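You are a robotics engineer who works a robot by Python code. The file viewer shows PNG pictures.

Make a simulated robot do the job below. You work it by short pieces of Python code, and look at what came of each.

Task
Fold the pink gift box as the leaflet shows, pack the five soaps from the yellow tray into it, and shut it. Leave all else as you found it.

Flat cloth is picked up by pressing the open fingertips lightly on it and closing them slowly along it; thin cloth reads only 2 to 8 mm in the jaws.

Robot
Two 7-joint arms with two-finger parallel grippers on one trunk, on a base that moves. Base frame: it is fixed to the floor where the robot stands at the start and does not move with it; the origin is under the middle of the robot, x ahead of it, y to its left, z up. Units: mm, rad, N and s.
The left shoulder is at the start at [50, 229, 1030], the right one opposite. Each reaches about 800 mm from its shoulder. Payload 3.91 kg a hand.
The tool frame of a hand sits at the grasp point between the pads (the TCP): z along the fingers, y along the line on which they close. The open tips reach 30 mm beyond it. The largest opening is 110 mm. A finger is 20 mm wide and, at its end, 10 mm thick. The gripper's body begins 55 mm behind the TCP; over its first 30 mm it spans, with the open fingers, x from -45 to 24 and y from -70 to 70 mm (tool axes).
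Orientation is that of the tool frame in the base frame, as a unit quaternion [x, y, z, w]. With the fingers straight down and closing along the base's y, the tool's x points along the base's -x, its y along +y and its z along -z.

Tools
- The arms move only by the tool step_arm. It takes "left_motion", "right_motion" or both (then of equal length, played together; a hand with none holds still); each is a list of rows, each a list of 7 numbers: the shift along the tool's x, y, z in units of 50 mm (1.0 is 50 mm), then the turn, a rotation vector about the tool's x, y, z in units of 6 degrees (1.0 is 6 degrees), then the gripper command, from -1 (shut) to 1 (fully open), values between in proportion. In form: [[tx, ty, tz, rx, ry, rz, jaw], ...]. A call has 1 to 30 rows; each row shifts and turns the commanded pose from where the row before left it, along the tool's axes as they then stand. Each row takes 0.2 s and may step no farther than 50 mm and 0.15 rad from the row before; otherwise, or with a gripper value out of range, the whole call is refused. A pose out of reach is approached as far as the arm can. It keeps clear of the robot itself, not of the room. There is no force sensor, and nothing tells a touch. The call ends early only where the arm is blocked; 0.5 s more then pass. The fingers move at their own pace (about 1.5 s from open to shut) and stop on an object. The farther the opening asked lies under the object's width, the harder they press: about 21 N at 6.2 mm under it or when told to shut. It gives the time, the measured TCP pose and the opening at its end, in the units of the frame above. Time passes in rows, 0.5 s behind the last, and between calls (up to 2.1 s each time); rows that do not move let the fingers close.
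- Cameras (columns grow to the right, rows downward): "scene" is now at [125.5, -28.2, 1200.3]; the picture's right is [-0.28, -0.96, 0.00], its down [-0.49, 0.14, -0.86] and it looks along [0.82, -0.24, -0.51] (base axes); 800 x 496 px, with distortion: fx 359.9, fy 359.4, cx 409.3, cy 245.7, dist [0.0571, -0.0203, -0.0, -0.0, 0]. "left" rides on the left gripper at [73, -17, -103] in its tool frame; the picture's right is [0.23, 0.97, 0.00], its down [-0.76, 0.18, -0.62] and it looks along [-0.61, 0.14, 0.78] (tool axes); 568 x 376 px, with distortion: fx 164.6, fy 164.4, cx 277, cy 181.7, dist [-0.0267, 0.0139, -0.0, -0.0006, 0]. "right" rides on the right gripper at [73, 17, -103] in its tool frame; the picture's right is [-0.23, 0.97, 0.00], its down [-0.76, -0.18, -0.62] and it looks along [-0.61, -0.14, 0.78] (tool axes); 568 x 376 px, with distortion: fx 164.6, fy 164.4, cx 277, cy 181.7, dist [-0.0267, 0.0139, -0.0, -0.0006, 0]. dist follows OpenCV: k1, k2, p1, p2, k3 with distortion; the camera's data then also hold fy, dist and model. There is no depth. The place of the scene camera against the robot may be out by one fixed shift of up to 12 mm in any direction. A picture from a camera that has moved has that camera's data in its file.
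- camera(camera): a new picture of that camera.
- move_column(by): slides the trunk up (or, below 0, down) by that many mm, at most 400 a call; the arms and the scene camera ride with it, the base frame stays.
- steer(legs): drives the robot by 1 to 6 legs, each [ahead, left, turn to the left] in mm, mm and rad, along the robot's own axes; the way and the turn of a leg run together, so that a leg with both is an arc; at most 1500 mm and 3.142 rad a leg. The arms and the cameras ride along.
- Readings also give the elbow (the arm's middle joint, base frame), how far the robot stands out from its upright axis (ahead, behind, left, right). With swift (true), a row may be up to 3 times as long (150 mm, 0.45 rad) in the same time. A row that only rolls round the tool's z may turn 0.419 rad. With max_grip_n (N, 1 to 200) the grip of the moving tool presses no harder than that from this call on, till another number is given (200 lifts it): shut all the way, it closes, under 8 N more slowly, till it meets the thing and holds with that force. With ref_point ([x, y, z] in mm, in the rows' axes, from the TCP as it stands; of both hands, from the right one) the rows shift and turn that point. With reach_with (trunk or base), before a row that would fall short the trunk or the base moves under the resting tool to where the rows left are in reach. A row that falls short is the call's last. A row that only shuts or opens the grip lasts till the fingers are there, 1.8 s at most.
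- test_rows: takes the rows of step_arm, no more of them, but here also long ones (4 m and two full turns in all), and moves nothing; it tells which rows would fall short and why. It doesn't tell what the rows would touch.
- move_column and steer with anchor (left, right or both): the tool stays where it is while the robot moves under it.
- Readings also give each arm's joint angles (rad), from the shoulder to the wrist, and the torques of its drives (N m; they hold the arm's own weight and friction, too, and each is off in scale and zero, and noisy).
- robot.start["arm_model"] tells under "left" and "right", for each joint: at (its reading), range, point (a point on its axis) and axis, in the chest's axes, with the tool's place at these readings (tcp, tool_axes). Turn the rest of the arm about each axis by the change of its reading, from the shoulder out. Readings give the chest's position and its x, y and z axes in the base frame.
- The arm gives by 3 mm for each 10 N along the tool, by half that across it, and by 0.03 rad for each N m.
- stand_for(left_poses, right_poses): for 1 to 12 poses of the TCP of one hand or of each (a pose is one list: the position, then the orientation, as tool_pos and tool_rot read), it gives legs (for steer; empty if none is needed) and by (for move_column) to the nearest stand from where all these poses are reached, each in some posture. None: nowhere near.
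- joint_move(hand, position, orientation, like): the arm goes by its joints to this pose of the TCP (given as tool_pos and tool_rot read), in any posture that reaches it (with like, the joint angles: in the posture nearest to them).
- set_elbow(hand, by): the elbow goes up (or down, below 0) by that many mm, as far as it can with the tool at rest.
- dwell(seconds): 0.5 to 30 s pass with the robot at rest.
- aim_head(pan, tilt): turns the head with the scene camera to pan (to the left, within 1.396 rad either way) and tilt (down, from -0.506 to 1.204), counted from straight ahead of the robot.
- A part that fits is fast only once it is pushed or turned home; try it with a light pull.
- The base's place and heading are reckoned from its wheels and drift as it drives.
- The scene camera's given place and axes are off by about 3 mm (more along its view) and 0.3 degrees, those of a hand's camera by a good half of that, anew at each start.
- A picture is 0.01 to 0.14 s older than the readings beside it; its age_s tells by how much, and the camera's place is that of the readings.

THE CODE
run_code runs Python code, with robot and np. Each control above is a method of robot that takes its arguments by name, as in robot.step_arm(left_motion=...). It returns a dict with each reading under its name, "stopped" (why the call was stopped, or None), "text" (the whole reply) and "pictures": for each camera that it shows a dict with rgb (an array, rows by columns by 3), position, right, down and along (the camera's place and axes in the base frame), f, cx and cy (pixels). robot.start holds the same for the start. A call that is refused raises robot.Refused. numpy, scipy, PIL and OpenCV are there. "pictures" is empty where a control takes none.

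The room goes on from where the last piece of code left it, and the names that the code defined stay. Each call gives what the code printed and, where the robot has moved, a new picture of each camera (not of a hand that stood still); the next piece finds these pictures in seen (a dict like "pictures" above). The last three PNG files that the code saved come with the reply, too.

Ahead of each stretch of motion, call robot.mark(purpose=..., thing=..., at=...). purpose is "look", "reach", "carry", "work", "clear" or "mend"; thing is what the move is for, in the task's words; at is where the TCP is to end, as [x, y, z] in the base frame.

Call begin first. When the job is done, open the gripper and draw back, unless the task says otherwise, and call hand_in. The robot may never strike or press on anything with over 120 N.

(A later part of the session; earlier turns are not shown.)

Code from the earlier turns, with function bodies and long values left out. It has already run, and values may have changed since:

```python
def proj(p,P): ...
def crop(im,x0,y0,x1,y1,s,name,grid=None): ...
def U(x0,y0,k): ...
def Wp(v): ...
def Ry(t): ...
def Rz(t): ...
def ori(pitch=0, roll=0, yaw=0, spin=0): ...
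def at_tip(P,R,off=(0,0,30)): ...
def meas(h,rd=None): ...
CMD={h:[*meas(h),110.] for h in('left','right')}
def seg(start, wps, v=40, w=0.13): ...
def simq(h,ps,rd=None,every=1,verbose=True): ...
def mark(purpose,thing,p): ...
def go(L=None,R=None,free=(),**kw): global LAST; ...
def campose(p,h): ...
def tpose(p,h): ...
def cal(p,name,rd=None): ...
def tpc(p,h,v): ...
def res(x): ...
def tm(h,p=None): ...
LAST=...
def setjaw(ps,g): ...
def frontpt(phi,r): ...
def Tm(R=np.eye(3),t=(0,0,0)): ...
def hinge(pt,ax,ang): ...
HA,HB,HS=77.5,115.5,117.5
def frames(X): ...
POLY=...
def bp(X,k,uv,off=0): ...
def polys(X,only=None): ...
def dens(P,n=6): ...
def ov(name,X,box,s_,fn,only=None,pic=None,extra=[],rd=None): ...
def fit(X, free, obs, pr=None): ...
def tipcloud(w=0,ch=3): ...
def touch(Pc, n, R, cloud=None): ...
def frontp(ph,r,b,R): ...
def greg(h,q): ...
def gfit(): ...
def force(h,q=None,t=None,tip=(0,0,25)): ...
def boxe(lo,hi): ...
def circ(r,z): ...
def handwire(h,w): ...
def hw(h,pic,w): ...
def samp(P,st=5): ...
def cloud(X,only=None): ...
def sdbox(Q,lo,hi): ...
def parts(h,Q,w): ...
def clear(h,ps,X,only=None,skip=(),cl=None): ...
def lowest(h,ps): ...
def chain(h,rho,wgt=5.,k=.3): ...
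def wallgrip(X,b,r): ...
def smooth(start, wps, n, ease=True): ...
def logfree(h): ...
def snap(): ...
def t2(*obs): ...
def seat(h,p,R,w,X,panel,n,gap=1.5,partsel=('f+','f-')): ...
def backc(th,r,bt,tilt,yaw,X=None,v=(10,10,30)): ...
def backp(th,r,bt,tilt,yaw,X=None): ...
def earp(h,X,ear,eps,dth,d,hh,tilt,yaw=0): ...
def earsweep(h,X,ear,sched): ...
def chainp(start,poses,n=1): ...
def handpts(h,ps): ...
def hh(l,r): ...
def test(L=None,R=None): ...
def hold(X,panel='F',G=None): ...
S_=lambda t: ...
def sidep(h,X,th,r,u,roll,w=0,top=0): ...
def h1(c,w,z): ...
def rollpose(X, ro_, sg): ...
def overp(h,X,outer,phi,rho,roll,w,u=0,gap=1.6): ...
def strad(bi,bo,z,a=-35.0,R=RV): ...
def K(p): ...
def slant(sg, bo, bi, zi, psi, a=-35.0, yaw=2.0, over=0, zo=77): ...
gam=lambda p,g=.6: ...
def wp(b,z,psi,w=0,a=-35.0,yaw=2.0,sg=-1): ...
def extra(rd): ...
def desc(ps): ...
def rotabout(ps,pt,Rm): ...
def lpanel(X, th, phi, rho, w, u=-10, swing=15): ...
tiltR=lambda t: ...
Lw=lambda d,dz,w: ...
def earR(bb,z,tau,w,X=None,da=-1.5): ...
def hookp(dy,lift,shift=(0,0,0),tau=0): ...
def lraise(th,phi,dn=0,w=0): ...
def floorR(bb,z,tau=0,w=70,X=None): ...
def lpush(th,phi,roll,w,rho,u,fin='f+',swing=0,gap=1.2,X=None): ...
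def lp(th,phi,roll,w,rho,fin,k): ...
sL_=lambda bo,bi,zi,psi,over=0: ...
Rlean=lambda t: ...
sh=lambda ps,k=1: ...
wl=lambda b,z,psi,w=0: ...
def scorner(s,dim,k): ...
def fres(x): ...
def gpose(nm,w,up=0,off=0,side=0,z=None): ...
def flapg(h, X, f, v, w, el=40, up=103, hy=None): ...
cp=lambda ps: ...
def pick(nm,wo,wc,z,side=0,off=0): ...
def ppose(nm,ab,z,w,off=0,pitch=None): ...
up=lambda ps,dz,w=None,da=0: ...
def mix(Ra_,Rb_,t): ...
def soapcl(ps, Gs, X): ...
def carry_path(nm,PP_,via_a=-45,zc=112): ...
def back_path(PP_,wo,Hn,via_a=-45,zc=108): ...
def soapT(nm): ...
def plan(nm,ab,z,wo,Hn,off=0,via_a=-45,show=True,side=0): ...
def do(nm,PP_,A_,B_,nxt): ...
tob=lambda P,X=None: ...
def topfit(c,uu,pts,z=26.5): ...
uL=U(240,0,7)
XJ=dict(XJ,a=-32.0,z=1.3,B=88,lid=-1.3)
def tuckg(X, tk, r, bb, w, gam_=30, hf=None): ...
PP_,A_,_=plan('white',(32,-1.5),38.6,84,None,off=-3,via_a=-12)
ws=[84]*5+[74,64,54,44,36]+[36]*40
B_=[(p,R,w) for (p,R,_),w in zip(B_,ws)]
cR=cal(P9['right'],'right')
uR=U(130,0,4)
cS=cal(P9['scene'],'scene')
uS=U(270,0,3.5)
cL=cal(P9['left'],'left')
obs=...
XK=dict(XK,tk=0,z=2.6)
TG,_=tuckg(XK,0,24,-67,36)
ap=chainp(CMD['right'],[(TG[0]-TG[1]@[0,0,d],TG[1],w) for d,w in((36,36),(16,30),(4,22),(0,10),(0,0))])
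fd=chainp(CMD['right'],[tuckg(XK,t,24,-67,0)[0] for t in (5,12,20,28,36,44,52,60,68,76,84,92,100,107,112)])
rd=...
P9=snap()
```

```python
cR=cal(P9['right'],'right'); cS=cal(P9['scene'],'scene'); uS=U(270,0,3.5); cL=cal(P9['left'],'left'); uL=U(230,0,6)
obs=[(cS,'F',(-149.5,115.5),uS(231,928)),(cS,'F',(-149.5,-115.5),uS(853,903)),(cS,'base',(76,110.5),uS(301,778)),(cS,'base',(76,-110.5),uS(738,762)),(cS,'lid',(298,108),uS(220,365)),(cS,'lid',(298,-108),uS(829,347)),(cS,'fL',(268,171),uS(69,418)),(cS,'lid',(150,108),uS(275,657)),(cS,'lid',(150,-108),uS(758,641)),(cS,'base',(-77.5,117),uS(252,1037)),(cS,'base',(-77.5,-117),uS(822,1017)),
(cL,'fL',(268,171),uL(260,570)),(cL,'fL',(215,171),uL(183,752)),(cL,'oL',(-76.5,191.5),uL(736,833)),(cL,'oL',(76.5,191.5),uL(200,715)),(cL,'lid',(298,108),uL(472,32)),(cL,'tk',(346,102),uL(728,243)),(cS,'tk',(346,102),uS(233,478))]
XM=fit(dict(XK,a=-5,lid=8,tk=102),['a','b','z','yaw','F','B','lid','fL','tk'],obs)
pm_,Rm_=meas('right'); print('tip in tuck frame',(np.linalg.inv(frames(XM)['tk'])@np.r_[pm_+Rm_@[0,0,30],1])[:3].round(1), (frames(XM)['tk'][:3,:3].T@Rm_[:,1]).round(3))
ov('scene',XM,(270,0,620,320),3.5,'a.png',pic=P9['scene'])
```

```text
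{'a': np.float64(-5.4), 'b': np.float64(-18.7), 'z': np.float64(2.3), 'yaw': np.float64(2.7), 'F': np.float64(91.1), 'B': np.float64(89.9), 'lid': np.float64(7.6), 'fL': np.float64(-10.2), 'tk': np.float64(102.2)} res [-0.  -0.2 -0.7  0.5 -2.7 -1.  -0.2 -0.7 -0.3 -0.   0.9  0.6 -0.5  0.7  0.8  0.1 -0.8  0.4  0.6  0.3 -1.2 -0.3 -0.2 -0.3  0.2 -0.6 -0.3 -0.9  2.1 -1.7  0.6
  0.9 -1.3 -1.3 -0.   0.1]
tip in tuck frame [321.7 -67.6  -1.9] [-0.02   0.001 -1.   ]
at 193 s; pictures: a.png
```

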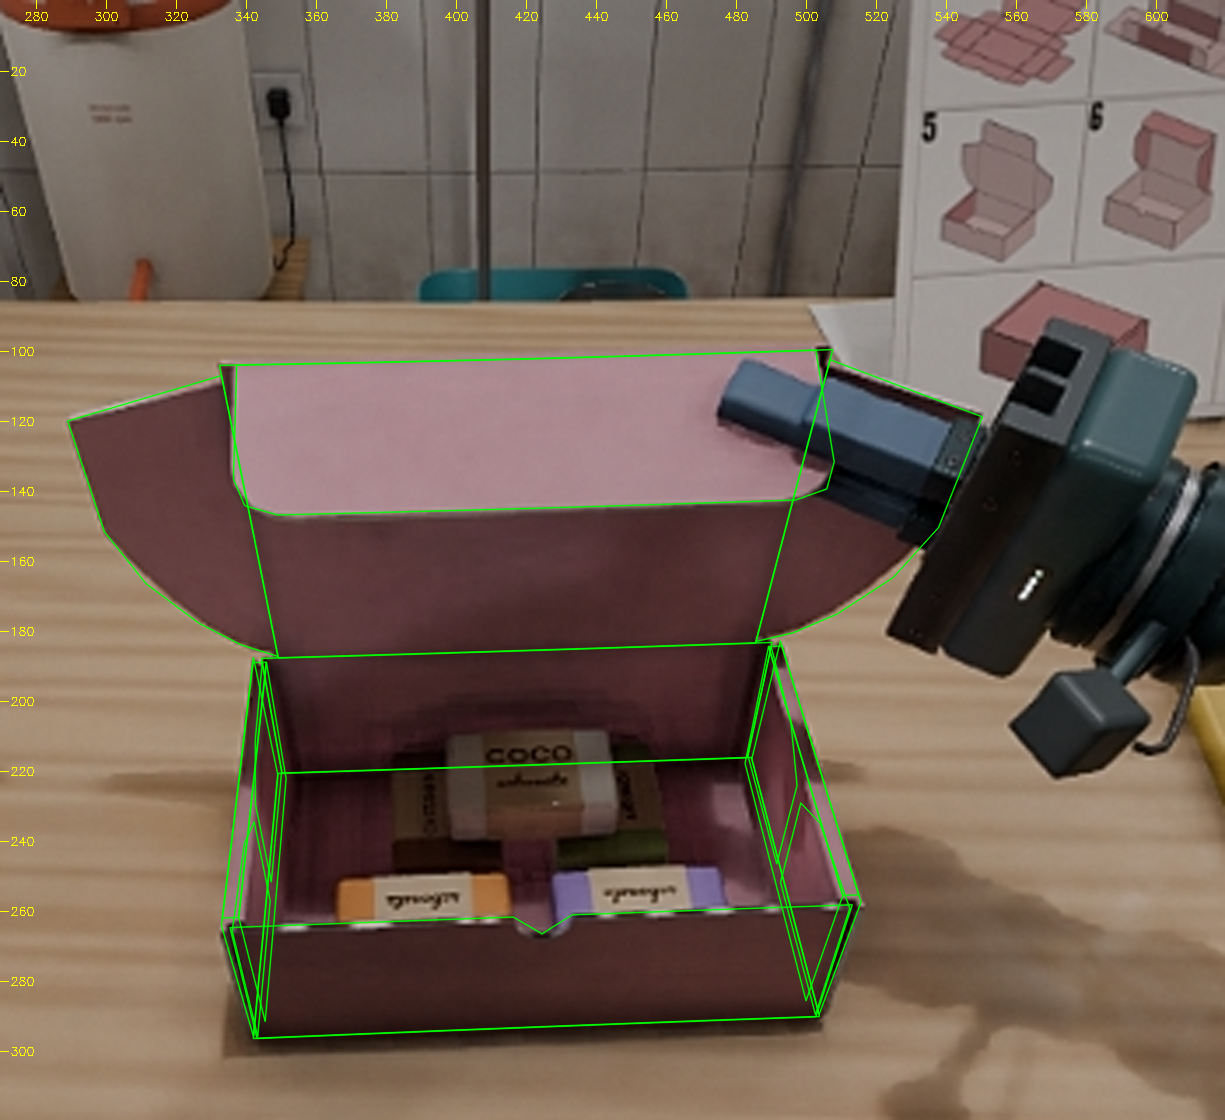

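```python
XN=dict(XM,lid=0.5,B=88.8,tk=50,fL=-9,fR=3)
un=[tuckg(dict(XM,lid=l,B=b_),t,24,-67,w)[0] for l,b_,t,w in((7,89.8,96,0),(6,89.6,89,0),(4.8,89.4,81.5,0),(3.5,89.2,74,0),(2.3,89,66.5,0),(1.2,88.9,59,12),(0.5,88.8,52,26))]
print((un[0][0]-CMD['right'][0]).round(1))
u_l=un[-1]; out=[(u_l[0]-u_l[1]@[0,0,d],u_l[1],34) for d in(20,48)]
FR0,_=flapg('right',XN,3,92,34); FL0,_=flapg('left',XN,-8,82,34)
pRr=chainp(CMD['right'],un+out)
Rm_1=mix(u_l[1],FR0[1],.6); tpo=out[-1][0]+out[-1][1]@[0,0,30]; tpf=FR0[0]+FR0[1]@[0,0,30]
pRr+=smooth(pRr[-1],[(at_tip([.5*(tpo[0]+tpf[0])+4,tpf[1]+10,tpo[2]-22],Rm_1),Rm_1,34),FR0],8)
pL=[tuple(CMD['left'])]*(len(pRr)-4)+seg(CMD['left'],[(*FL0,4)])
for ps in pRr[6:]: print(desc(ps)[0],clear('right',ps,XN)[:2])
print(desc(FL0),[clear('left',ps,XN)[0] for ps in pL[-4:]])
test(pL,pRr); _=simq('right',pRr,every=4)
```

```text
[-0.3 -0.1  2.8]
[48.5, -83.2, 230.0] [(1.6, 'f+', 'tk'), (10.8, 'f-', 'tk')]
[50.9, -83.1, 231.8] [(-1.1, 'f+', 'tk'), (8.5, 'f-', 'tk')]
[53.4, -83.0, 233.4] [(-5.4, 'f+', 'tk'), (9.3, 'f-', 'tk')]
[55.8, -82.9, 235.1] [(-3.9, 'f+', 'tk'), (10.0, 'f-', 'tk')]
[59.8, -82.7, 237.8] [(11.1, 'f+', 'tk'), (13.5, 'f-', 'tk')]
[52.8, -100.4, 244.0] [(15.1, 'f+', 'tk'), (17.9, 'f-', 'tk')]
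[43.1, -125.1, 252.8] [(15.7, 'f+', 'tk'), (19.4, 'f-', 'tk')]
[47.6, -147.7, 250.4] [(29.3, 'f+', 'tk'), (30.4, 'f-', 'tk')]
[52.7, -170.1, 246.3] [(46.2, 'f-', 'fR'), (49.4, 'f+', 'tk')]
[58.0, -189.2, 240.6] [(46.0, 'f-', 'fR'), (48.9, 'f+', 'fR')]
[63.2, -201.9, 233.8] [(45.2, 'f-', 'fR'), (45.6, 'f+', 'fR')]
[68.0, -207.7, 225.0] [(40.7, 'f+', 'fR'), (42.9, 'f-', 'fR')]
[72.2, -211.4, 210.9] [(34.2, 'f+', 'fR'), (38.6, 'f-', 'fR')]
[75.5, -213.6, 196.5] [(27.7, 'f+', 'fR'), (32.4, 'f-', 'fR')]
[77.9, -214.5, 185.2] [(26.8, 'f+', 'fR'), (29.4, 'f-', 'fR')]
[79.4, -214.8, 177.8] [(28.2, 'f+', 'fR'), (28.3, 'f-', 'fR')]
([77.3, 174.6, 177.6], 'roll', np.float64(-49.9), 'w', 34) [(30.3, 'f-', 'fL'), (23.8, 'f-', 'fL'), (19.5, 'f-', 'fL'), (20.2, 'f-', 'fL')]
22 every row is in reach
0 [ 0.4   0.53 -0.28  1.86  1.85 -0.73  0.41] 0.0 elbow [ 172. -381. -242.] wrist [ 426. -276. -119.]
4 [ 0.58  0.68 -0.43  1.88  1.7  -0.73  1.03] 0.0 elbow [ 201. -417. -196.] wrist [ 433. -276.  -68.]
8 [ 0.76  0.7  -0.52  1.82  1.68 -0.87  1.41] 0.0 elbow [ 229. -422. -164.] wrist [ 454. -275.  -28.]
12 [ 0.83  0.8  -0.48  1.78  1.81 -1.04  1.57] 0.0 elbow [ 227. -444. -137.] wrist [ 456. -317.   11.]
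16 [ 1.05  0.83 -0.59  1.45  1.91 -1.42  1.8 ] 0.0 elbow [ 248. -449.  -94.] wrist [ 508. -380.   41.]
20 [ 1.17  0.72 -0.73  1.15  1.88 -1.62  1.94] 0.0 elbow [ 279. -422.  -81.] wrist [ 562. -382.   15.]
21 [ 1.18  0.7  -0.74  1.11  1.88 -1.64  1.95] 0.001 elbow [ 283. -418.  -80.] wrist [ 567. -381.    9.]
at 193 s; pictures: scene
```

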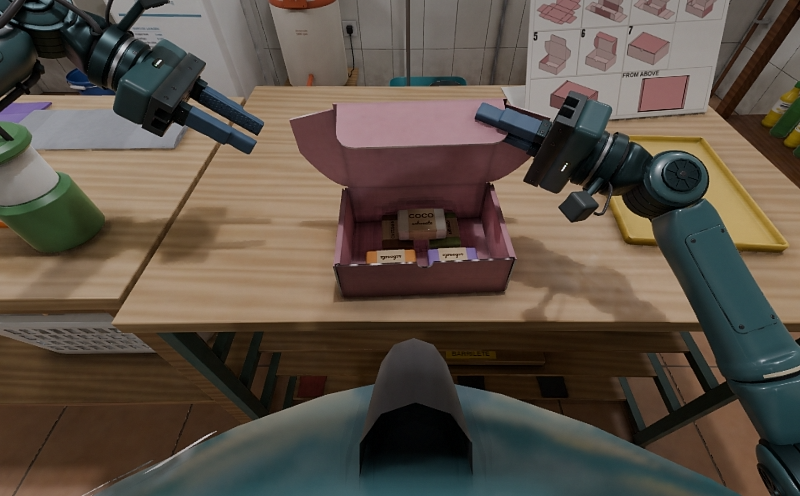

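```python
import inspect
for ps in pRr: print(desc(ps))
print([desc(p) for p in pL[-5:]])
print('CMD',desc(CMD['left']),desc(CMD['right']))
mark('reach','pink gift box: lid side flaps',FR0[0])
rd=go(L=pL,R=pRr)
print(force('left'),force('right'))
```

```text
([34.6, -83.9, 216.4], 'roll', np.float64(97.1), 'w', 0.0)
([37.4, -83.8, 220.2], 'roll', np.float64(92.6), 'w', 0.0)
([39.3, -83.7, 222.2], 'roll', np.float64(90.1), 'w', 0.0)
([41.2, -83.6, 224.2], 'roll', np.float64(87.6), 'w', 0.0)
([43.6, -83.5, 226.2], 'roll', np.float64(85.1), 'w', 0.0)
([45.9, -83.4, 228.1], 'roll', np.float64(82.6), 'w', 0.0)
([48.5, -83.2, 230.0], 'roll', np.float64(80.3), 'w', 0.0)
([50.9, -83.1, 231.8], 'roll', np.float64(78.0), 'w', 0.0)
([53.4, -83.0, 233.4], 'roll', np.float64(75.8), 'w', 6.0)
([55.8, -82.9, 235.1], 'roll', np.float64(73.8), 'w', 12.0)
([59.8, -82.7, 237.8], 'roll', np.float64(70.5), 'w', 26.0)
([52.8, -100.4, 244.0], 'roll', np.float64(70.5), 'w', 34.0)
([43.1, -125.1, 252.8], 'roll', np.float64(70.5), 'w', 34.0)
([47.6, -147.7, 250.4], 'roll', np.float64(67.1), 'w', 34.0)
([52.7, -170.1, 246.3], 'roll', np.float64(63.6), 'w', 34.0)
([58.0, -189.2, 240.6], 'roll', np.float64(60.1), 'w', 34.0)
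([63.2, -201.9, 233.8], 'roll', np.float64(57.0), 'w', 34.0)
([68.0, -207.7, 225.0], 'roll', np.float64(54.5), 'w', 34.0)
([72.2, -211.4, 210.9], 'roll', np.float64(52.6), 'w', 34.0)
([75.5, -213.6, 196.5], 'roll', np.float64(51.3), 'w', 34.0)
([77.9, -214.5, 185.2], 'roll', np.float64(50.5), 'w', 34.0)
([79.4, -214.8, 177.8], 'roll', np.float64(50.0), 'w', 34.0)
[([43.6, 197.8, 176.8], 'roll', np.float64(-50.0), 'w', 34.0), ([52.0, 192.0, 177.0], 'roll', np.float64(-50.0), 'w', 34.0), ([60.4, 186.2, 177.2], 'roll', np.float64(-50.0), 'w', 34.0), ([68.8, 180.4, 177.4], 'roll', np.float64(-50.0), 'w', 34.0), ([77.3, 174.6, 177.6], 'roll', np.float64(-49.9), 'w', 34.0)]
CMD ([43.6, 197.8, 176.8], 'roll', np.float64(-50.0), 'w', 34.0) ([34.7, -83.9, 215.1], 'roll', np.float64(100.3), 'w', 0.0)
t 197.5 stopped None
left tcp [ 79.1 198.5 195.6] err [-0.3  1.  -1.4] rot [-0.3  0.1  0.1] w 33.9 q [ 1.31  0.68 -1.02  1.06 -1.08  1.57 -1.28] tau [13.6, 1.28, 5.23, 4.25, 0.85, -0.31, -0.09]
right tcp [  78.4 -237.8  198. ] err [-0.9  0.   0.8] rot [ 0.2 -0.2  0.2] w 34.4 q [ 1.16  0.69 -0.71  1.11  1.85 -1.65  1.96] tau [14.31, 3.09, 5.42, 3.12, 0.7, 0.23, -0.09]
[ 0.4 -0.5 -0.5] [-0.  -0.2  1.4]
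at 198 s; pictures: scene, right, left
```

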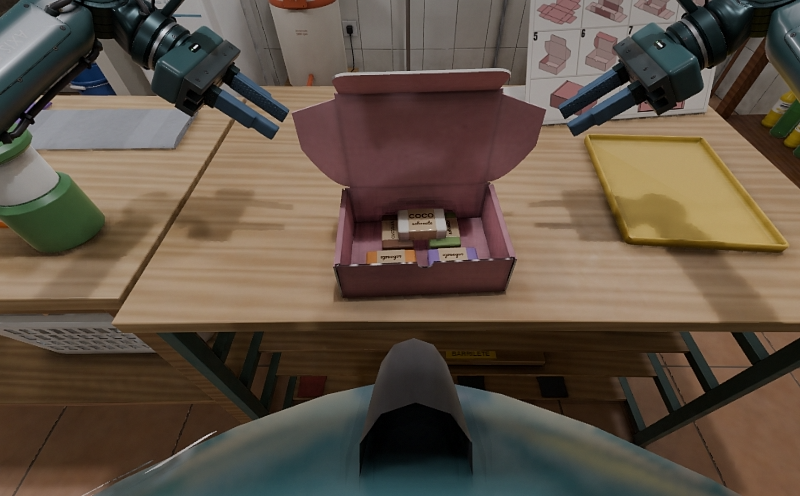

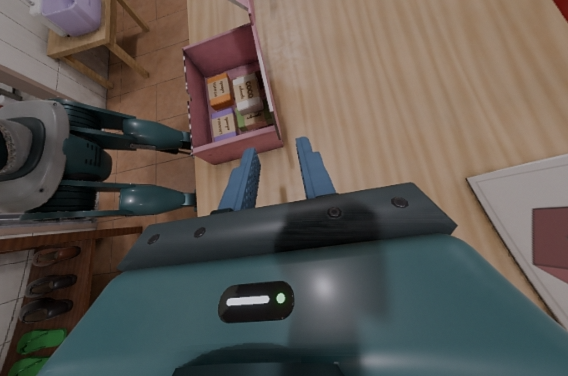

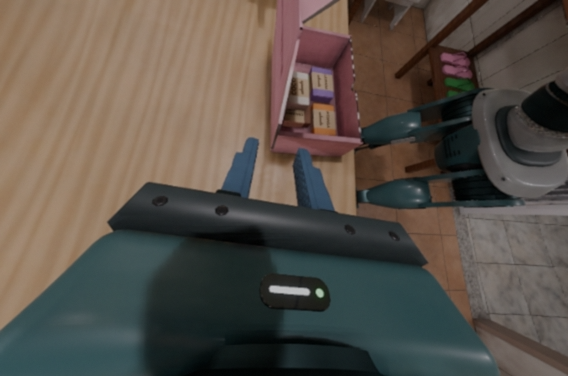

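```python
ov('scene',XN,(270,50,570,310),4,'a.png')
ov('left',XN,(220,0,400,190),5,'b.png')
ov('right',XN,(150,0,340,190),5,'c.png')
for k in POLY: 
    if k in('lid','tk','fL','fR'): print(k,np.round(POLY[k],1).tolist())
```

```text
lid [[150, -108], [298, -108], [298, 108], [150, 108]]
tk [[298, -102], [346, -102], [357, -98], [361, -87], [361, 87], [357, 98], [346, 102], [298, 102]]
fL [[151, 108], [156, 124], [167, 141], [188, 160], [215, 171], [268, 171], [294, 108]]
fR [[151, -108], [156, -124], [167, -141], [188, -160], [215, -171], [268, -171], [294, -108]]
at 198 s; pictures: a.png, b.png, c.png
```

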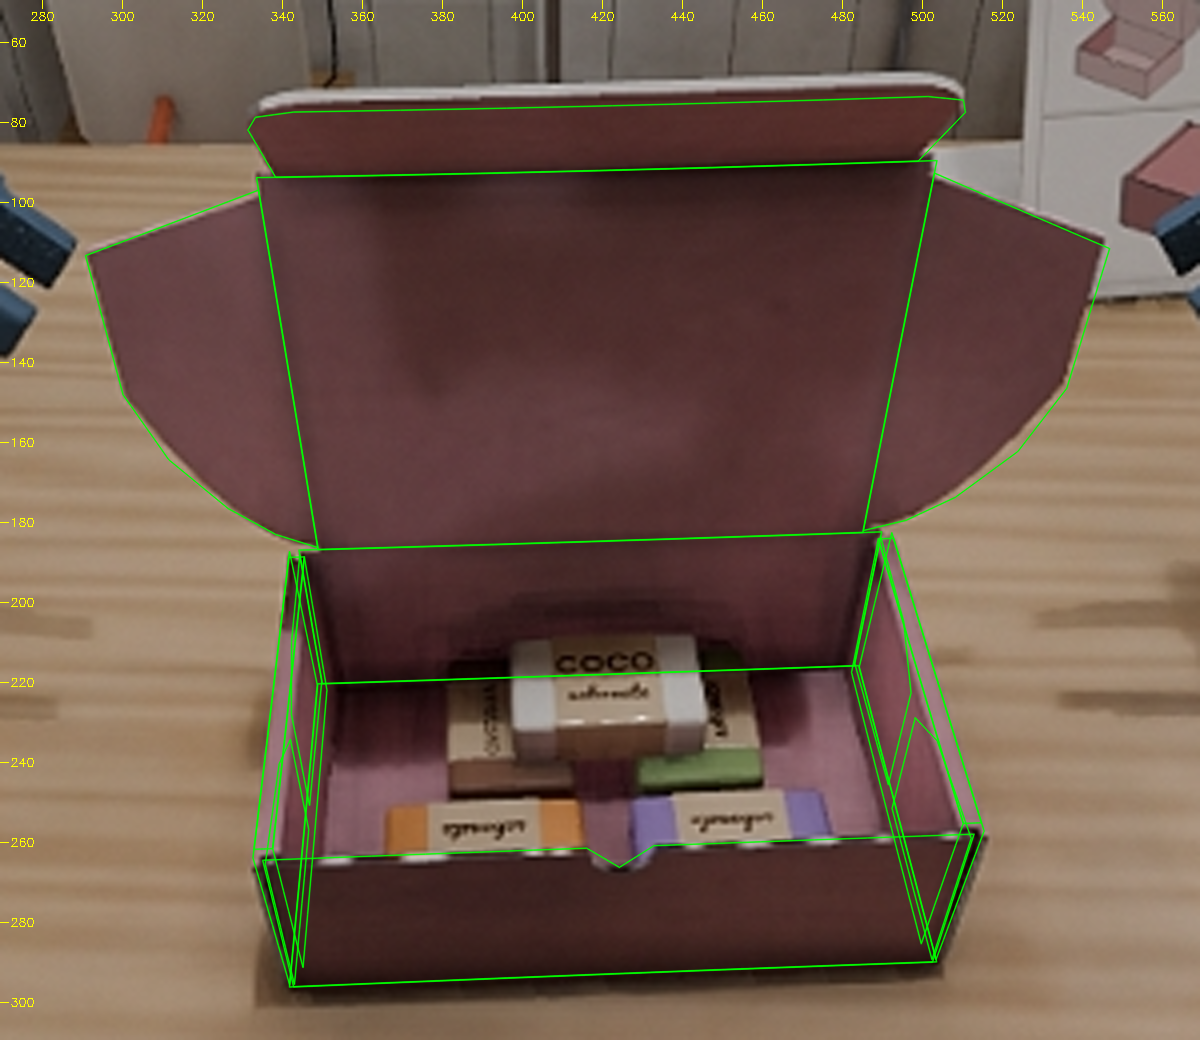

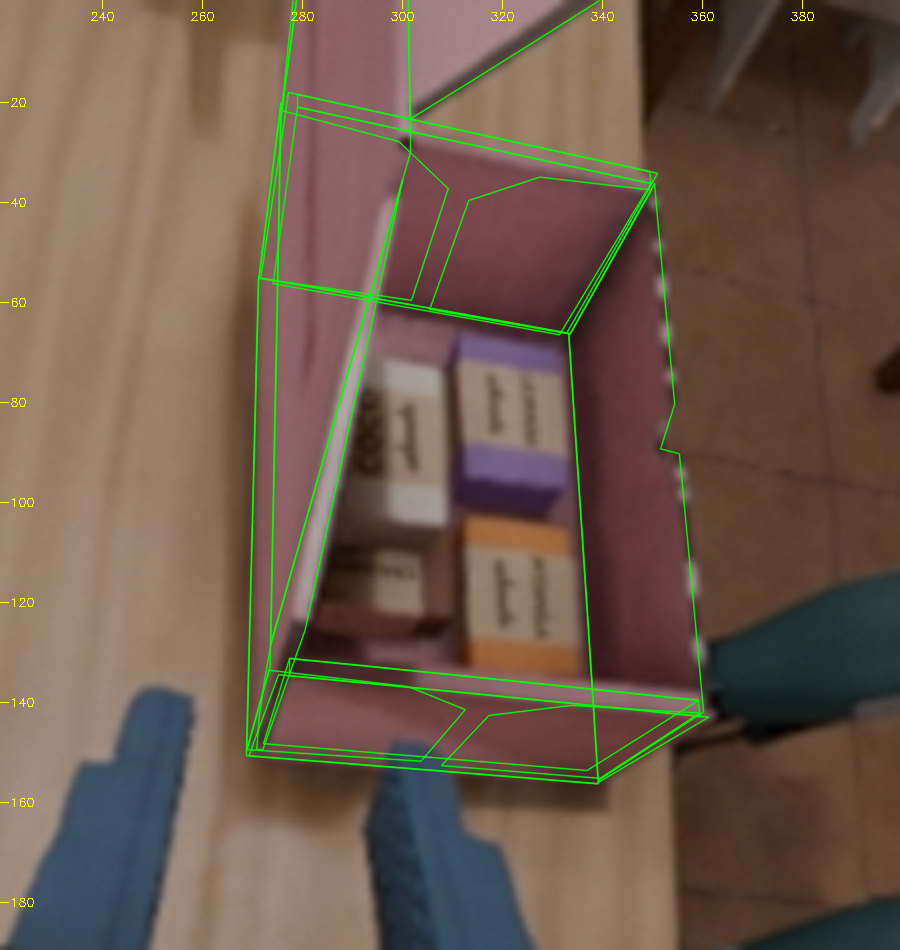

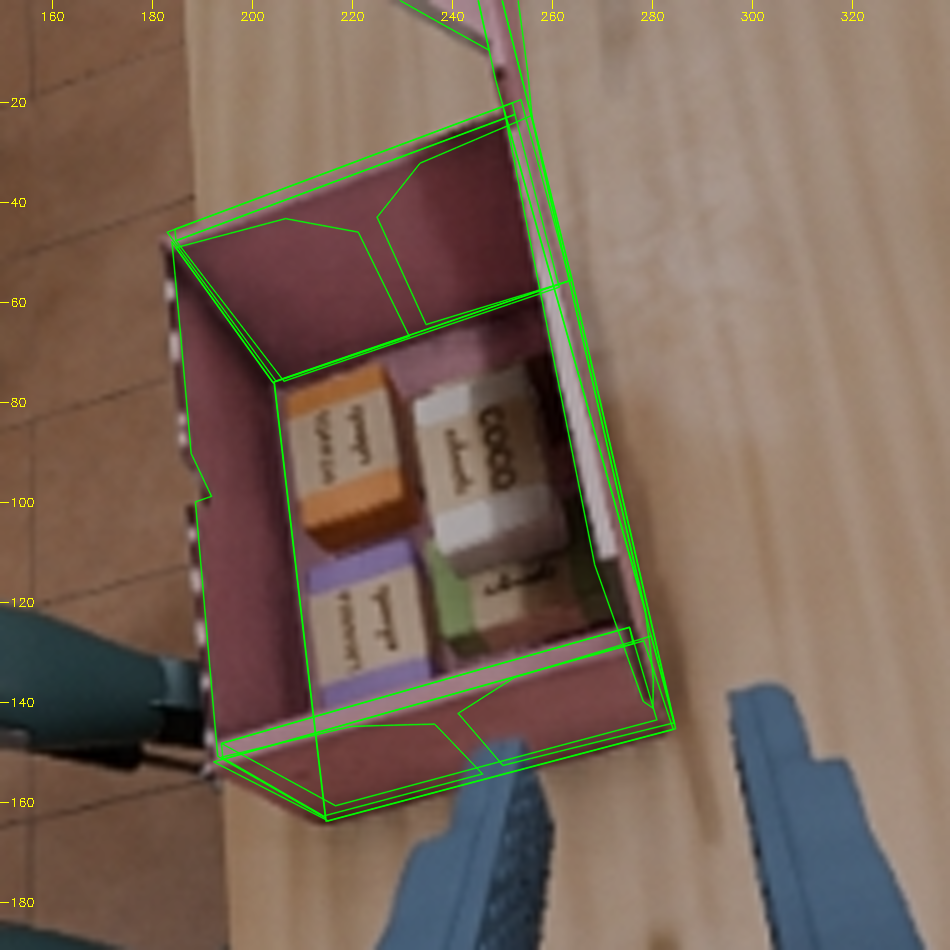

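```python
cs=cal(seen['scene'],'scene'); cl_=cal(seen['left'],'left'); cr_=cal(seen['right'],'right')
u=U(270,50,4); ul=U(220,0,5); ur=U(150,0,5)
obs=[(cs,'fL',(268,171),u(87,254)),(cs,'fR',(268,-171),u(1104,243)),(cs,'lid',(298,108),u(258,178)),(cs,'lid',(298,-108),u(935,158)),
 (cs,'tk',(361,0),u(598,89)),(cl_,'fL',(215,171),ul(300,620)),(cr_,'fR',(215,-171),ur(606,558)),(cl_,'fL',(268,171),ul(392,197))]
XO=fit(XN,['lid','fL','fR','tk'],obs)
for h,ps in(('left',FL0),('right',FR0)): print(h,clear(h,CMD[h],XO)[:3])
for f in(0,20,40,55,60,70,80,90):
    ps,Xe=flapg('left',XO,f,38,2.4); Xe['fR']=f; pr_,_=flapg('right',XO,f,38,2.4)
    print(f,desc(ps),[c for c in clear('left',ps,Xe) if c[2]!='fL'][:3],[c for c in clear('right',pr_,Xe) if c[2]!='fR'][:2],hh(ps,pr_))
```

```text
{'lid': np.float64(20.8), 'fL': np.float64(-64.1), 'fR': np.float64(-33.1), 'tk': np.float64(-7.7)} res [ 24.2  -9.9  -4.2   0.3  -3.1  27.9   8.   28.    4.9  -0.5 -24.  -11.4  15.8  14.4 -17.1  39. ]
left [(45.5, 'f-', 'fL'), (55.3, 'f+', 'fL'), (81.9, 'f+', 'lid')]
right [(35.7, 'f-', 'fR'), (37.1, 'f+', 'fR'), (84.5, 'f-', 'lid')]
0 ([32.1, 129.2, 171.8], 'roll', np.float64(-50.0), 'w', 2.4) [(31.6, 'f+', 'lid'), (31.8, 'f-', 'lid'), (51.3, 'f+', 'tk')] [(31.6, 'f-', 'lid'), (31.8, 'f+', 'lid')] 285
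20 ([20.0, 126.4, 167.4], 'roll', np.float64(-47.7), 'w', 2.4) [(30.7, 'f+', 'lid'), (31.0, 'f-', 'lid'), (50.7, 'f+', 'tk')] [(30.7, 'f-', 'lid'), (31.0, 'f+', 'lid')] 274
40 ([9.5, 119.3, 163.6], 'roll', np.float64(-41.2), 'w', 2.4) [(30.0, 'f+', 'lid'), (30.3, 'f-', 'lid'), (49.6, 'f+', 'tk')] [(30.0, 'f-', 'lid'), (30.3, 'f+', 'lid')] 255
55 ([3.6, 111.7, 161.3], 'roll', np.float64(-32.5), 'w', 2.4) [(29.7, 'f+', 'lid'), (29.9, 'f-', 'lid'), (48.3, 'f+', 'tk')] [(29.7, 'f-', 'lid'), (29.9, 'f+', 'lid')] 221
60 ([2.0, 108.8, 160.7], 'roll', np.float64(-28.7), 'w', 2.4) [(29.6, 'f+', 'lid'), (29.8, 'f-', 'lid'), (47.9, 'f+', 'tk')] [(29.6, 'f-', 'lid'), (29.8, 'f+', 'lid')] 203
70 ([-0.3, 102.7, 159.8], 'roll', np.float64(-19.5), 'w', 2.4) [(29.5, 'f+', 'lid'), (29.6, 'f-', 'lid'), (47.0, 'f+', 'tk')] [(29.5, 'f-', 'lid'), (29.6, 'f+', 'lid')] 167
80 ([-1.6, 96.2, 159.2], 'roll', np.float64(-8.6), 'w', 2.4) [(29.4, 'f+', 'lid'), (29.5, 'f-', 'lid'), (46.2, 'f+', 'tk')] [(29.4, 'f-', 'lid'), (29.5, 'f+', 'lid')] 132
90 ([-1.9, 89.6, 159.0], 'roll', np.float64(3.2), 'w', 2.4) [(29.4, 'f+', 'lid'), (29.4, 'f-', 'lid'), (45.5, 'f+', 'tk')] [(29.4, 'f+', 'lid'), (29.4, 'f-', 'lid')] 100
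at 198 s; pictures: none, as the robot has not moved
```

```python
for c,k,x0,y0 in((cl_,'fL',220,0),(cr_,'fR',150,0)):
    for uv in POLY[k]:
        px=proj(c,Wp(bp(XN,k,uv)))[0]; print(k,uv,px.round(1),((px-[x0,y0]+.5)*5-.5).round())
for o in obs[:5]: print(o[1],o[2],proj(o[0],Wp(bp(XN,o[1],o[2])))[0].round(1),np.round(o[3],1))
```

```text
fL (151, 108) [273.7 128.2] [271. 643.]
fL (156, 124) [272.4 135.8] [264. 681.]
fL (167, 141) [271.4 142.8] [259. 716.]
fL (188, 160) [270.9 149.4] [256. 749.]
fL (215, 171) [272.1 149.4] [262. 749.]
fL (268, 171) [280.5 125.6] [305. 630.]
fL (294, 108) [300.1  35.4] [402. 179.]
fR (151, -108) [278.5 121.5] [644. 610.]
fR (156, -124) [279.5 128.8] [650. 646.]
fR (167, -141) [280.2 135.4] [653. 679.]
fR (188, -160) [280.1 141.1] [652. 708.]
fR (215, -171) [278.2 139.8] [643. 701.]
fR (268, -171) [268.4 112.4] [594. 564.]
fR (294, -108) [250.3  21.6] [504. 110.]
fL (268, 171) [290.9 113.4] [291.4 113.1]
fR (268, -171) [546.9 111.6] [545.6 110.4]
lid (298, 108) [333.6  93.9] [334.1  94.1]
lid (298, -108) [503.7  89.6] [503.4  89.1]
tk (361, 0) [422.6  75.9] [419.1  71.9]
at 198 s; pictures: none, as the robot has not moved
```

```python
obs=[(cs,'fL',(268,171),u(87,254)),(cs,'fR',(268,-171),u(1104,243)),(cs,'lid',(298,108),u(258,178)),(cs,'lid',(298,-108),u(935,158)),
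 (cs,'tk',(363,0),u(612,86)),(cl_,'fL',(268,171),ul(300,620)),(cr_,'fR',(268,-171),ur(606,558)),(cl_,'fL',(294,108),ul(392,197))]
XO=fit(XN,['lid','fL','fR','tk'],obs)
for h,ps in(('left',FL0),('right',FR0)): print(h,clear(h,CMD[h],XO)[:3])
for f in(0,20,40,55,60,70,80,90):
    ps,Xe=flapg('left',XO,f,38,2.4); Xe['fR']=f; pr_,_=flapg('right',XO,f,38,2.4)
    print(f,desc(ps),[c for c in clear('left',ps,Xe) if c[2]!='fL'][:3],[c for c in clear('right',pr_,Xe) if c[2]!='fR'][:2],hh(ps,pr_))
ov('scene',XO,(270,50,570,310),4,'a.png')
```

```text
{'lid': np.float64(0.2), 'fL': np.float64(-9.4), 'fR': np.float64(1.4), 'tk': np.float64(46.8)} res [-0.3 -0.1  0.8  0.4 -0.5 -0.5  0.2  0.2 -0.   0.  -0.5  1.8  0.4  0.5  1.  -3.8]
left [(19.3, 'f-', 'fL'), (23.0, 'f+', 'fL'), (77.2, 'f-', 'lid')]
right [(26.9, 'f+', 'fR'), (29.8, 'f-', 'fR'), (87.2, 'f+', 'lid')]
0 ([68.5, 131.0, 177.8], 'roll', np.float64(-50.0), 'w', 2.4) [(31.6, 'f+', 'lid'), (31.6, 'f-', 'lid'), (53.0, 'f+', 'tk')] [(31.6, 'f+', 'lid'), (31.6, 'f-', 'lid')] 285
20 ([55.6, 128.0, 178.0], 'roll', np.float64(-47.7), 'w', 2.4) [(31.7, 'f+', 'lid'), (31.7, 'f-', 'lid'), (52.7, 'f+', 'tk')] [(31.7, 'f+', 'lid'), (31.7, 'f-', 'lid')] 274
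40 ([44.5, 120.9, 178.2], 'roll', np.float64(-41.2), 'w', 2.4) [(31.7, 'f+', 'lid'), (31.7, 'f-', 'lid'), (52.0, 'f+', 'tk')] [(31.7, 'f+', 'lid'), (31.7, 'f-', 'lid')] 255
55 ([38.2, 113.3, 178.3], 'roll', np.float64(-32.5), 'w', 2.4) [(31.7, 'f+', 'lid'), (31.7, 'f-', 'lid'), (51.2, 'f+', 'tk')] [(31.7, 'f+', 'lid'), (31.7, 'f-', 'lid')] 221
60 ([36.5, 110.4, 178.3], 'roll', np.float64(-28.7), 'w', 2.4) [(31.7, 'f+', 'lid'), (31.7, 'f-', 'lid'), (50.9, 'f+', 'tk')] [(31.7, 'f+', 'lid'), (31.7, 'f-', 'lid')] 203
70 ([34.0, 104.3, 178.4], 'roll', np.float64(-19.5), 'w', 2.4) [(31.7, 'f+', 'lid'), (31.7, 'f-', 'lid'), (50.3, 'f+', 'tk')] [(31.7, 'f+', 'lid'), (31.7, 'f-', 'lid')] 167
80 ([32.6, 97.8, 178.4], 'roll', np.float64(-8.6), 'w', 2.4) [(31.7, 'f+', 'lid'), (31.7, 'f-', 'lid'), (49.6, 'f+', 'tk')] [(31.7, 'f+', 'lid'), (31.7, 'f-', 'lid')] 132
90 ([32.3, 91.2, 178.4], 'roll', np.float64(3.2), 'w', 2.4) [(31.7, 'f+', 'lid'), (31.8, 'f-', 'lid'), (45.9, 'body', 'tk')] [(31.7, 'f-', 'lid'), (31.8, 'f+', 'lid')] 100
at 198 s; pictures: a.png
```

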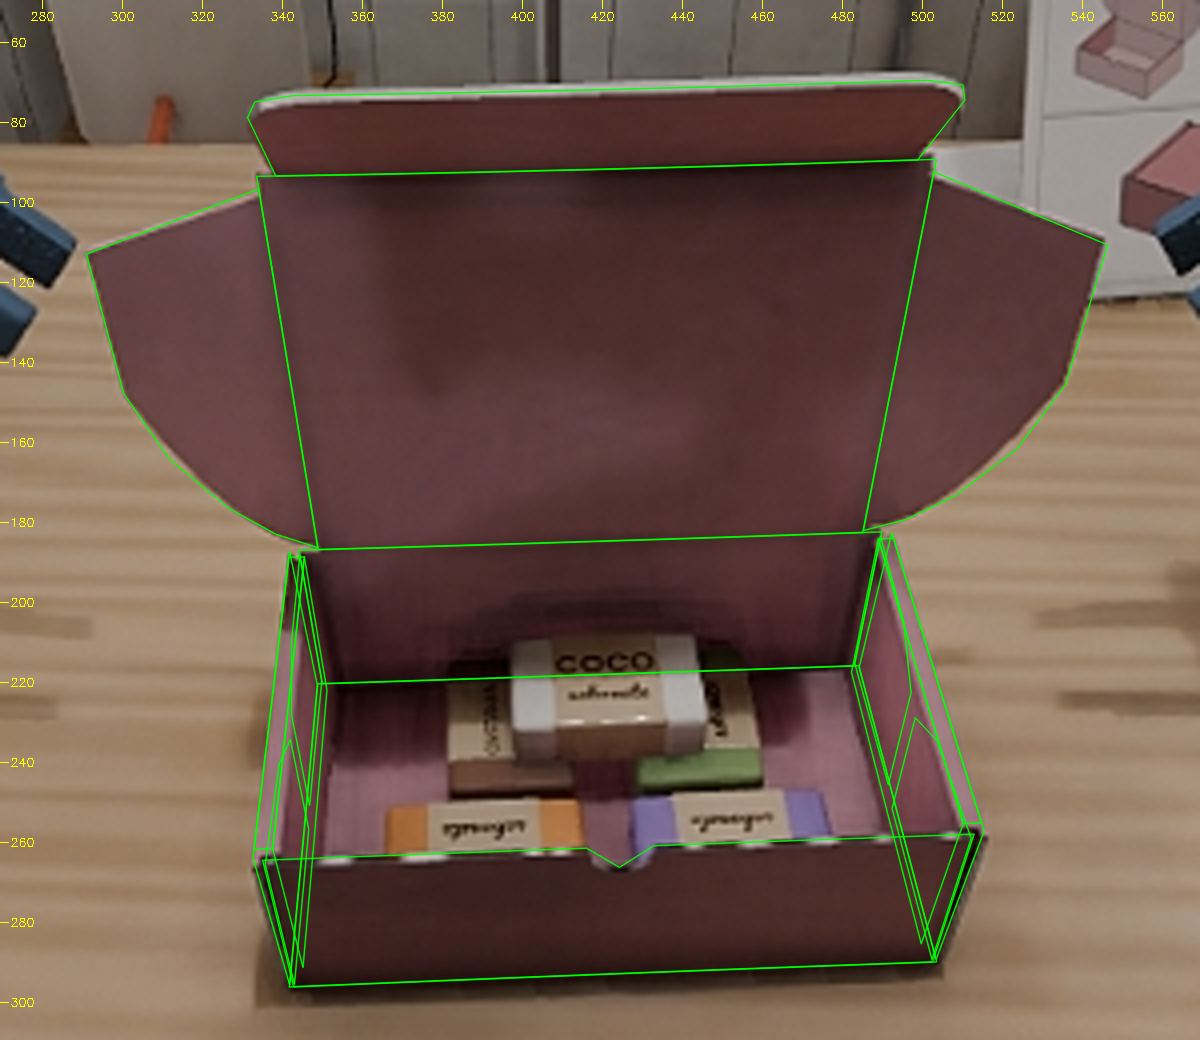

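```python
def flap2(h,X,f,al,v=38,w=2.4,el=50,s=103,hf=None,back=0):
    # hand rigid with the flap; al = lid opening angle (90 upright)
    sg=1 if h=='left' else -1; n_='L' if sg>0 else 'R'
    Xe=dict(X,lid=180-al-X['B'],**{'f'+n_:f}); T=frames(Xe)['f'+n_]
    R=Rz(X['yaw'])@Ry(-(90-al))@Rz(sg*(f if hf is None else hf))@ori(roll=-sg*(90-el),yaw=0,spin=sg*90)
    return (at_tip((T@[150+s,sg*(108+v),0,1])[:3],R)-back*R[:,2],R,w),Xe
al0=180-XO['B']-XO['lid']; print(al0,HA)
for el in(40,50,58,65):
  for f,al in((0,al0),(60,al0),(98,al0),(98,50),(98,35)):
    l,Xe=flap2('left',XO,f,al,el=el); Xe['fR']=f; r,_=flap2('right',XO,f,al,el=el)
    T=frames(Xe)['fL']
    print(el,f,round(al),desc(l)[0],'z',l[1][:,2].round(2),'y.n',round(l[1][:,1]@T[:3,2],2),[c for c in clear('left',l,Xe) if c[2] not in('fL','lid')][:2],hh(l,r),lowest('left',l))
print(LAST['text'])
```

```text
91.02936548998933 77.5
40 0 91 [68.5, 131.0, 177.8] z [ 0.02 -0.77 -0.64] y.n 1.0 [(53.0, 'f+', 'tk'), (53.0, 'f-', 'tk')] 285 {'body': 202, 'cam': 306, 'wrist': 267, 'tip': np.float64(170.0)}
40 60 91 [36.5, 110.4, 178.3] z [ 0.67 -0.35 -0.65] y.n 1.0 [(50.9, 'f+', 'tk'), (51.3, 'f-', 'tk')] 203 {'body': 204, 'cam': 307, 'wrist': 270, 'tip': np.float64(170.7)}
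40 98 91 [33.0, 85.9, 178.4] z [ 0.74  0.14 -0.66] y.n 1.0 [(36.3, 'body', 'tk'), (47.7, 'f+', 'tk')] 52 {'body': 205, 'cam': 308, 'wrist': 271, 'tip': np.float64(170.9)}
40 98 50 [-26.2, 83.1, 129.5] z [ 0.99  0.15 -0.  ] y.n 1.0 [(31.3, 'body', 'F'), (34.5, 'body', 'oL')] 52 {'body': 83, 'cam': 184, 'wrist': 79, 'tip': np.float64(118.5)}
40 98 35 [-37.1, 82.6, 103.0] z [0.96 0.15 0.25] y.n 1.0 [(2.8, 'f-', 'iL'), (2.8, 'f-', 'sL')] 52 {'body': 24, 'cam': 118, 'wrist': -5, 'tip': np.float64(91.4)}
50 0 91 [68.5, 131.0, 177.8] z [ 0.02 -0.64 -0.77] y.n 1.0 [(52.6, 'f+', 'tk'), (52.6, 'f-', 'tk')] 284 {'body': 219, 'cam': 313, 'wrist': 294, 'tip': np.float64(171.2)}
50 60 91 [36.5, 110.4, 178.3] z [ 0.56 -0.3  -0.78] y.n 1.0 [(42.3, 'body', 'tk'), (48.7, 'f+', 'tk')] 190 {'body': 221, 'cam': 314, 'wrist': 297, 'tip': np.float64(172.0)}
50 98 91 [33.0, 85.9, 178.4] z [ 0.62  0.12 -0.78] y.n 1.0 [(21.1, 'body', 'tk'), (38.2, 'f+', 'tk')] 59 {'body': 222, 'cam': 315, 'wrist': 297, 'tip': np.float64(172.1)}
50 98 50 [-26.2, 83.1, 129.5] z [ 0.97  0.14 -0.18] y.n 1.0 [(21.1, 'body', 'tk'), (38.2, 'f+', 'tk')] 59 {'body': 99, 'cam': 207, 'wrist': 117, 'tip': np.float64(119.0)}
50 98 35 [-37.1, 82.6, 103.0] z [0.99 0.14 0.08] y.n 1.0 [(11.2, 'f-', 'iL'), (11.2, 'f-', 'sL')] 59 {'body': 45, 'cam': 145, 'wrist': 33, 'tip': np.float64(91.6)}
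58 0 91 [68.5, 131.0, 177.8] z [ 0.01 -0.53 -0.85] y.n 1.0 [(51.2, 'f+', 'tk'), (51.2, 'f-', 'tk')] 261 {'body': 231, 'cam': 316, 'wrist': 312, 'tip': np.float64(172.3)}
58 60 91 [36.5, 110.4, 178.3] z [ 0.46 -0.24 -0.86] y.n 1.0 [(30.4, 'body', 'tk'), (40.8, 'f+', 'tk')] 178 {'body': 234, 'cam': 317, 'wrist': 315, 'tip': np.float64(173.1)}
58 98 91 [33.0, 85.9, 178.4] z [ 0.51  0.1  -0.86] y.n 1.0 [(8.9, 'body', 'tk'), (27.4, 'f+', 'tk')] 65 {'body': 234, 'cam': 317, 'wrist': 315, 'tip': np.float64(173.3)}
58 98 50 [-26.2, 83.1, 129.5] z [ 0.94  0.12 -0.31] y.n 1.0 [(8.9, 'body', 'tk'), (27.4, 'f+', 'tk')] 65 {'body': 113, 'cam': 224, 'wrist': 146, 'tip': np.float64(119.3)}
58 98 35 [-37.1, 82.6, 103.0] z [ 0.99  0.12 -0.06] y.n 1.0 [(8.9, 'body', 'tk'), (15.6, 'f-', 'iL')] 65 {'body': 61, 'cam': 164, 'wrist': 63, 'tip': np.float64(92.0)}
65 0 91 [68.5, 131.0, 177.8] z [ 0.   -0.42 -0.91] y.n 1.0 [(48.9, 'f+', 'tk'), (48.9, 'f-', 'tk')] 222 {'body': 242, 'cam': 316, 'wrist': 325, 'tip': np.float64(173.4)}
65 60 91 [36.5, 110.4, 178.3] z [ 0.36 -0.19 -0.91] y.n 1.0 [(20.0, 'body', 'tk'), (33.2, 'f+', 'tk')] 167 {'body': 244, 'cam': 316, 'wrist': 327, 'tip': np.float64(174.2)}
65 98 91 [33.0, 85.9, 178.4] z [ 0.4   0.08 -0.91] y.n 1.0 [(-1.4, 'body', 'tk'), (17.5, 'f+', 'tk')] 69 {'body': 244, 'cam': 316, 'wrist': 327, 'tip': np.float64(174.3)}
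65 98 50 [-26.2, 83.1, 129.5] z [ 0.9   0.1  -0.43] y.n 1.0 [(-1.4, 'body', 'tk'), (17.5, 'f+', 'tk')] 69 {'body': 126, 'cam': 236, 'wrist': 171, 'tip': np.float64(119.7)}
65 98 35 [-37.1, 82.6, 103.0] z [ 0.98  0.11 -0.18] y.n 1.0 [(-1.4, 'body', 'tk'), (15.7, 'f-', 'iL')] 69 {'body': 72, 'cam': 180, 'wrist': 90, 'tip': np.float64(92.3)}
clock: 197.5
left_tool_pos: [896.1, 1.1, 995.7]
left_tool_rot: [-0.475, 0.77, -0.223, -0.362]
left_gripper_width: 33.9
left_joint angles: [1.314, 0.682, -1.025, 1.063, -1.082, 1.571, -1.276]
left_joint torques: [13.6, 1.28, 5.23, 4.25, 0.85, -0.31, -0.09]
left_elbow: [716.2, 296.5, 1056.5]
right_tool_pos: [735.8, -404.7, 998.1]
right_tool_rot: [0.749, 0.51, 0.352, -0.237]
right_gripper_width: 34.4
right_joint angles: [1.164, 0.688, -0.709, 1.112, 1.852, -1.653, 1.955]
right_joint torques: [14.31, 3.09, 5.42, 3.12, 0.7, 0.23, -0.09]
right_elbow: [403.3, -472.1, 1026.9]
left joints allow a turn about the tool's z of: [1.745, -4.538]
right joints allow a turn about the tool's z of: [1.047, -4.887]
trunk travel left (down, up): [-330.0, 173.0]
robot x, y, heading: [290.6, 17.0, -0.373]
stands out: [634.0, 295.0, 481.0, 487.0]
chest position: [291.8, 20.5, 1110.7]
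chest axes: [[0.9319, -0.3626, 0.0], [0.3626, 0.9319, 0.0001], [0.0, -0.0001, 1.0]]
head pan, tilt: [0.0, 0.848]
at 198 s; pictures: none, as the robot has not moved
```

```python
EL=52
def foldpath(h,X,el=EL,alend=42,fend=98,s=103,v=38,w=0):
    f0=X['fL' if h=='left' else 'fR']; al0=180-X['B']-X['lid']; out=[]
    for t in np.linspace(0,1,17)[1:]:
        out.append(flap2(h,X,f0+(fend-f0)*t,al0-8*max(0,(t-.6)/.4)**2,el=el,s=s,v=v,w=w)[0])
    for al in np.linspace(al0-8,alend,9)[1:]: out.append(flap2(h,X,fend,al,el=el,s=s,v=v,w=w)[0])
    return out
inL=seg(CMD['left'],flap2('left',XO,XO['fL'],al0,el=EL,w=34)[0],5) if False else None
import traceback
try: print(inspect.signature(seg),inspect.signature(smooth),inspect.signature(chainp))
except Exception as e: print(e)
for h in('left','right'):
    g=flap2(h,XO,XO['fL' if h=='left' else 'fR'],al0,el=EL,w=34)[0]
    ps=[g]+foldpath(h,XO)
    print(h); o=simq(h,ps,every=4)
    print([ (j['range']) for j in robot.start['arm_model'][h]['joints']] if 'joints' in robot.start['arm_model'][h] else robot.start['arm_model'][h].keys())
gL=flap2('left',XO,XO['fL'],al0,el=EL,w=34)[0]; gR=flap2('right',XO,XO['fR'],al0,el=EL,w=34)[0]
test([gL]+foldpath('left',XO),[gR]+foldpath('right',XO))
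```

```text
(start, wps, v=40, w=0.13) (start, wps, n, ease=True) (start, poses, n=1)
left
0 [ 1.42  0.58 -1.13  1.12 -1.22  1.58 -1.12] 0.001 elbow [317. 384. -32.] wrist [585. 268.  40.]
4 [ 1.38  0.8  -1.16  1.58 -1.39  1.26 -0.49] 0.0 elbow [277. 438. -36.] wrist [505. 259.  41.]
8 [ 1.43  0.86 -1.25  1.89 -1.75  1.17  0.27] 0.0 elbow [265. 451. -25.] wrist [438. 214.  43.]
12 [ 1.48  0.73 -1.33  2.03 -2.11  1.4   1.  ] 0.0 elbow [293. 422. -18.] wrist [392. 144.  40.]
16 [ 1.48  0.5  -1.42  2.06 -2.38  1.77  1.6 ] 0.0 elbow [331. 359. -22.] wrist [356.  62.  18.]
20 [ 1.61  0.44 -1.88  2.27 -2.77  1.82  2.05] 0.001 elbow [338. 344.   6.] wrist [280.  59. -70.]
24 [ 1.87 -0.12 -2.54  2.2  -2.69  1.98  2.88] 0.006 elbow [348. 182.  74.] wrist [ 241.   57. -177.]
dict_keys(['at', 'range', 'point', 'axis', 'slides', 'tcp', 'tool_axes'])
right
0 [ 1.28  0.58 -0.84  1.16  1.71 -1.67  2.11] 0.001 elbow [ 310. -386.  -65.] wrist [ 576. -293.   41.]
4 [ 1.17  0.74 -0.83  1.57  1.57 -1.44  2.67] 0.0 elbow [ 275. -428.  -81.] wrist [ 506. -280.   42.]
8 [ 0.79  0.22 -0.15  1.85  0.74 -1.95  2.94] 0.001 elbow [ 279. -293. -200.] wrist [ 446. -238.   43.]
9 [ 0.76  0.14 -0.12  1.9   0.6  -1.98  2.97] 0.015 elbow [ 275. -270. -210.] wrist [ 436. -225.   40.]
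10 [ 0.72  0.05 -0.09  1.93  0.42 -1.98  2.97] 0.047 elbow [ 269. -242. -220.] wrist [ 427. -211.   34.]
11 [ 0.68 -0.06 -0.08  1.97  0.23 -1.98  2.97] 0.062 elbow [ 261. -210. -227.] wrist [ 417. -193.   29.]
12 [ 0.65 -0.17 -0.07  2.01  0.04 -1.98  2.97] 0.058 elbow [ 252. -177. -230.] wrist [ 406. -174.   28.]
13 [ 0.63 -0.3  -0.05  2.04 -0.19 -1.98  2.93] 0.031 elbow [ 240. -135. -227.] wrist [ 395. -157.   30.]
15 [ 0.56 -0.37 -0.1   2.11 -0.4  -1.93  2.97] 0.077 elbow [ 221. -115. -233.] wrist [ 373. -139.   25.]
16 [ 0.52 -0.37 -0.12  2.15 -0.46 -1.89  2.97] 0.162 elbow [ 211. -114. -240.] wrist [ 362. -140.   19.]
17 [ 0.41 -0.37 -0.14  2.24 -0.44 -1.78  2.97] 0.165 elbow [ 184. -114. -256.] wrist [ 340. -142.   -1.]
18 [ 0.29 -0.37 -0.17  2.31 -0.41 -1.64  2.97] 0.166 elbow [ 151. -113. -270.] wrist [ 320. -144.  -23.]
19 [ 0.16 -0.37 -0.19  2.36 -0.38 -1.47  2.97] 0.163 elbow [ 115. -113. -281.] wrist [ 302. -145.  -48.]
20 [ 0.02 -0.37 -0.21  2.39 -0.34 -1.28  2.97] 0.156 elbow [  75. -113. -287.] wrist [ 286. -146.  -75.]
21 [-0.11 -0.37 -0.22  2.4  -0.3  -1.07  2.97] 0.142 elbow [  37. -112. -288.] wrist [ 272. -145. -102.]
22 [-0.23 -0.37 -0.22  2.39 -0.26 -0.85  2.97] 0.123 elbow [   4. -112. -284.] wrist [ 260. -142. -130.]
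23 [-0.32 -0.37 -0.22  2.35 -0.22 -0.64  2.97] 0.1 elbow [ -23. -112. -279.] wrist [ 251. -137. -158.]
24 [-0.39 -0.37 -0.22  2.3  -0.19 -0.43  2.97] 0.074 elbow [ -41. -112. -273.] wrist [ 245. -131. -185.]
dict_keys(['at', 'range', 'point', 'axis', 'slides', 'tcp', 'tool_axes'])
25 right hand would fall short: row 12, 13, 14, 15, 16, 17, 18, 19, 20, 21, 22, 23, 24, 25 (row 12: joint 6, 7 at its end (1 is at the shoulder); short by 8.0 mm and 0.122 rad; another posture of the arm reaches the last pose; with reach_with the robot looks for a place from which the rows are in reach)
at 198 s; pictures: scene
```

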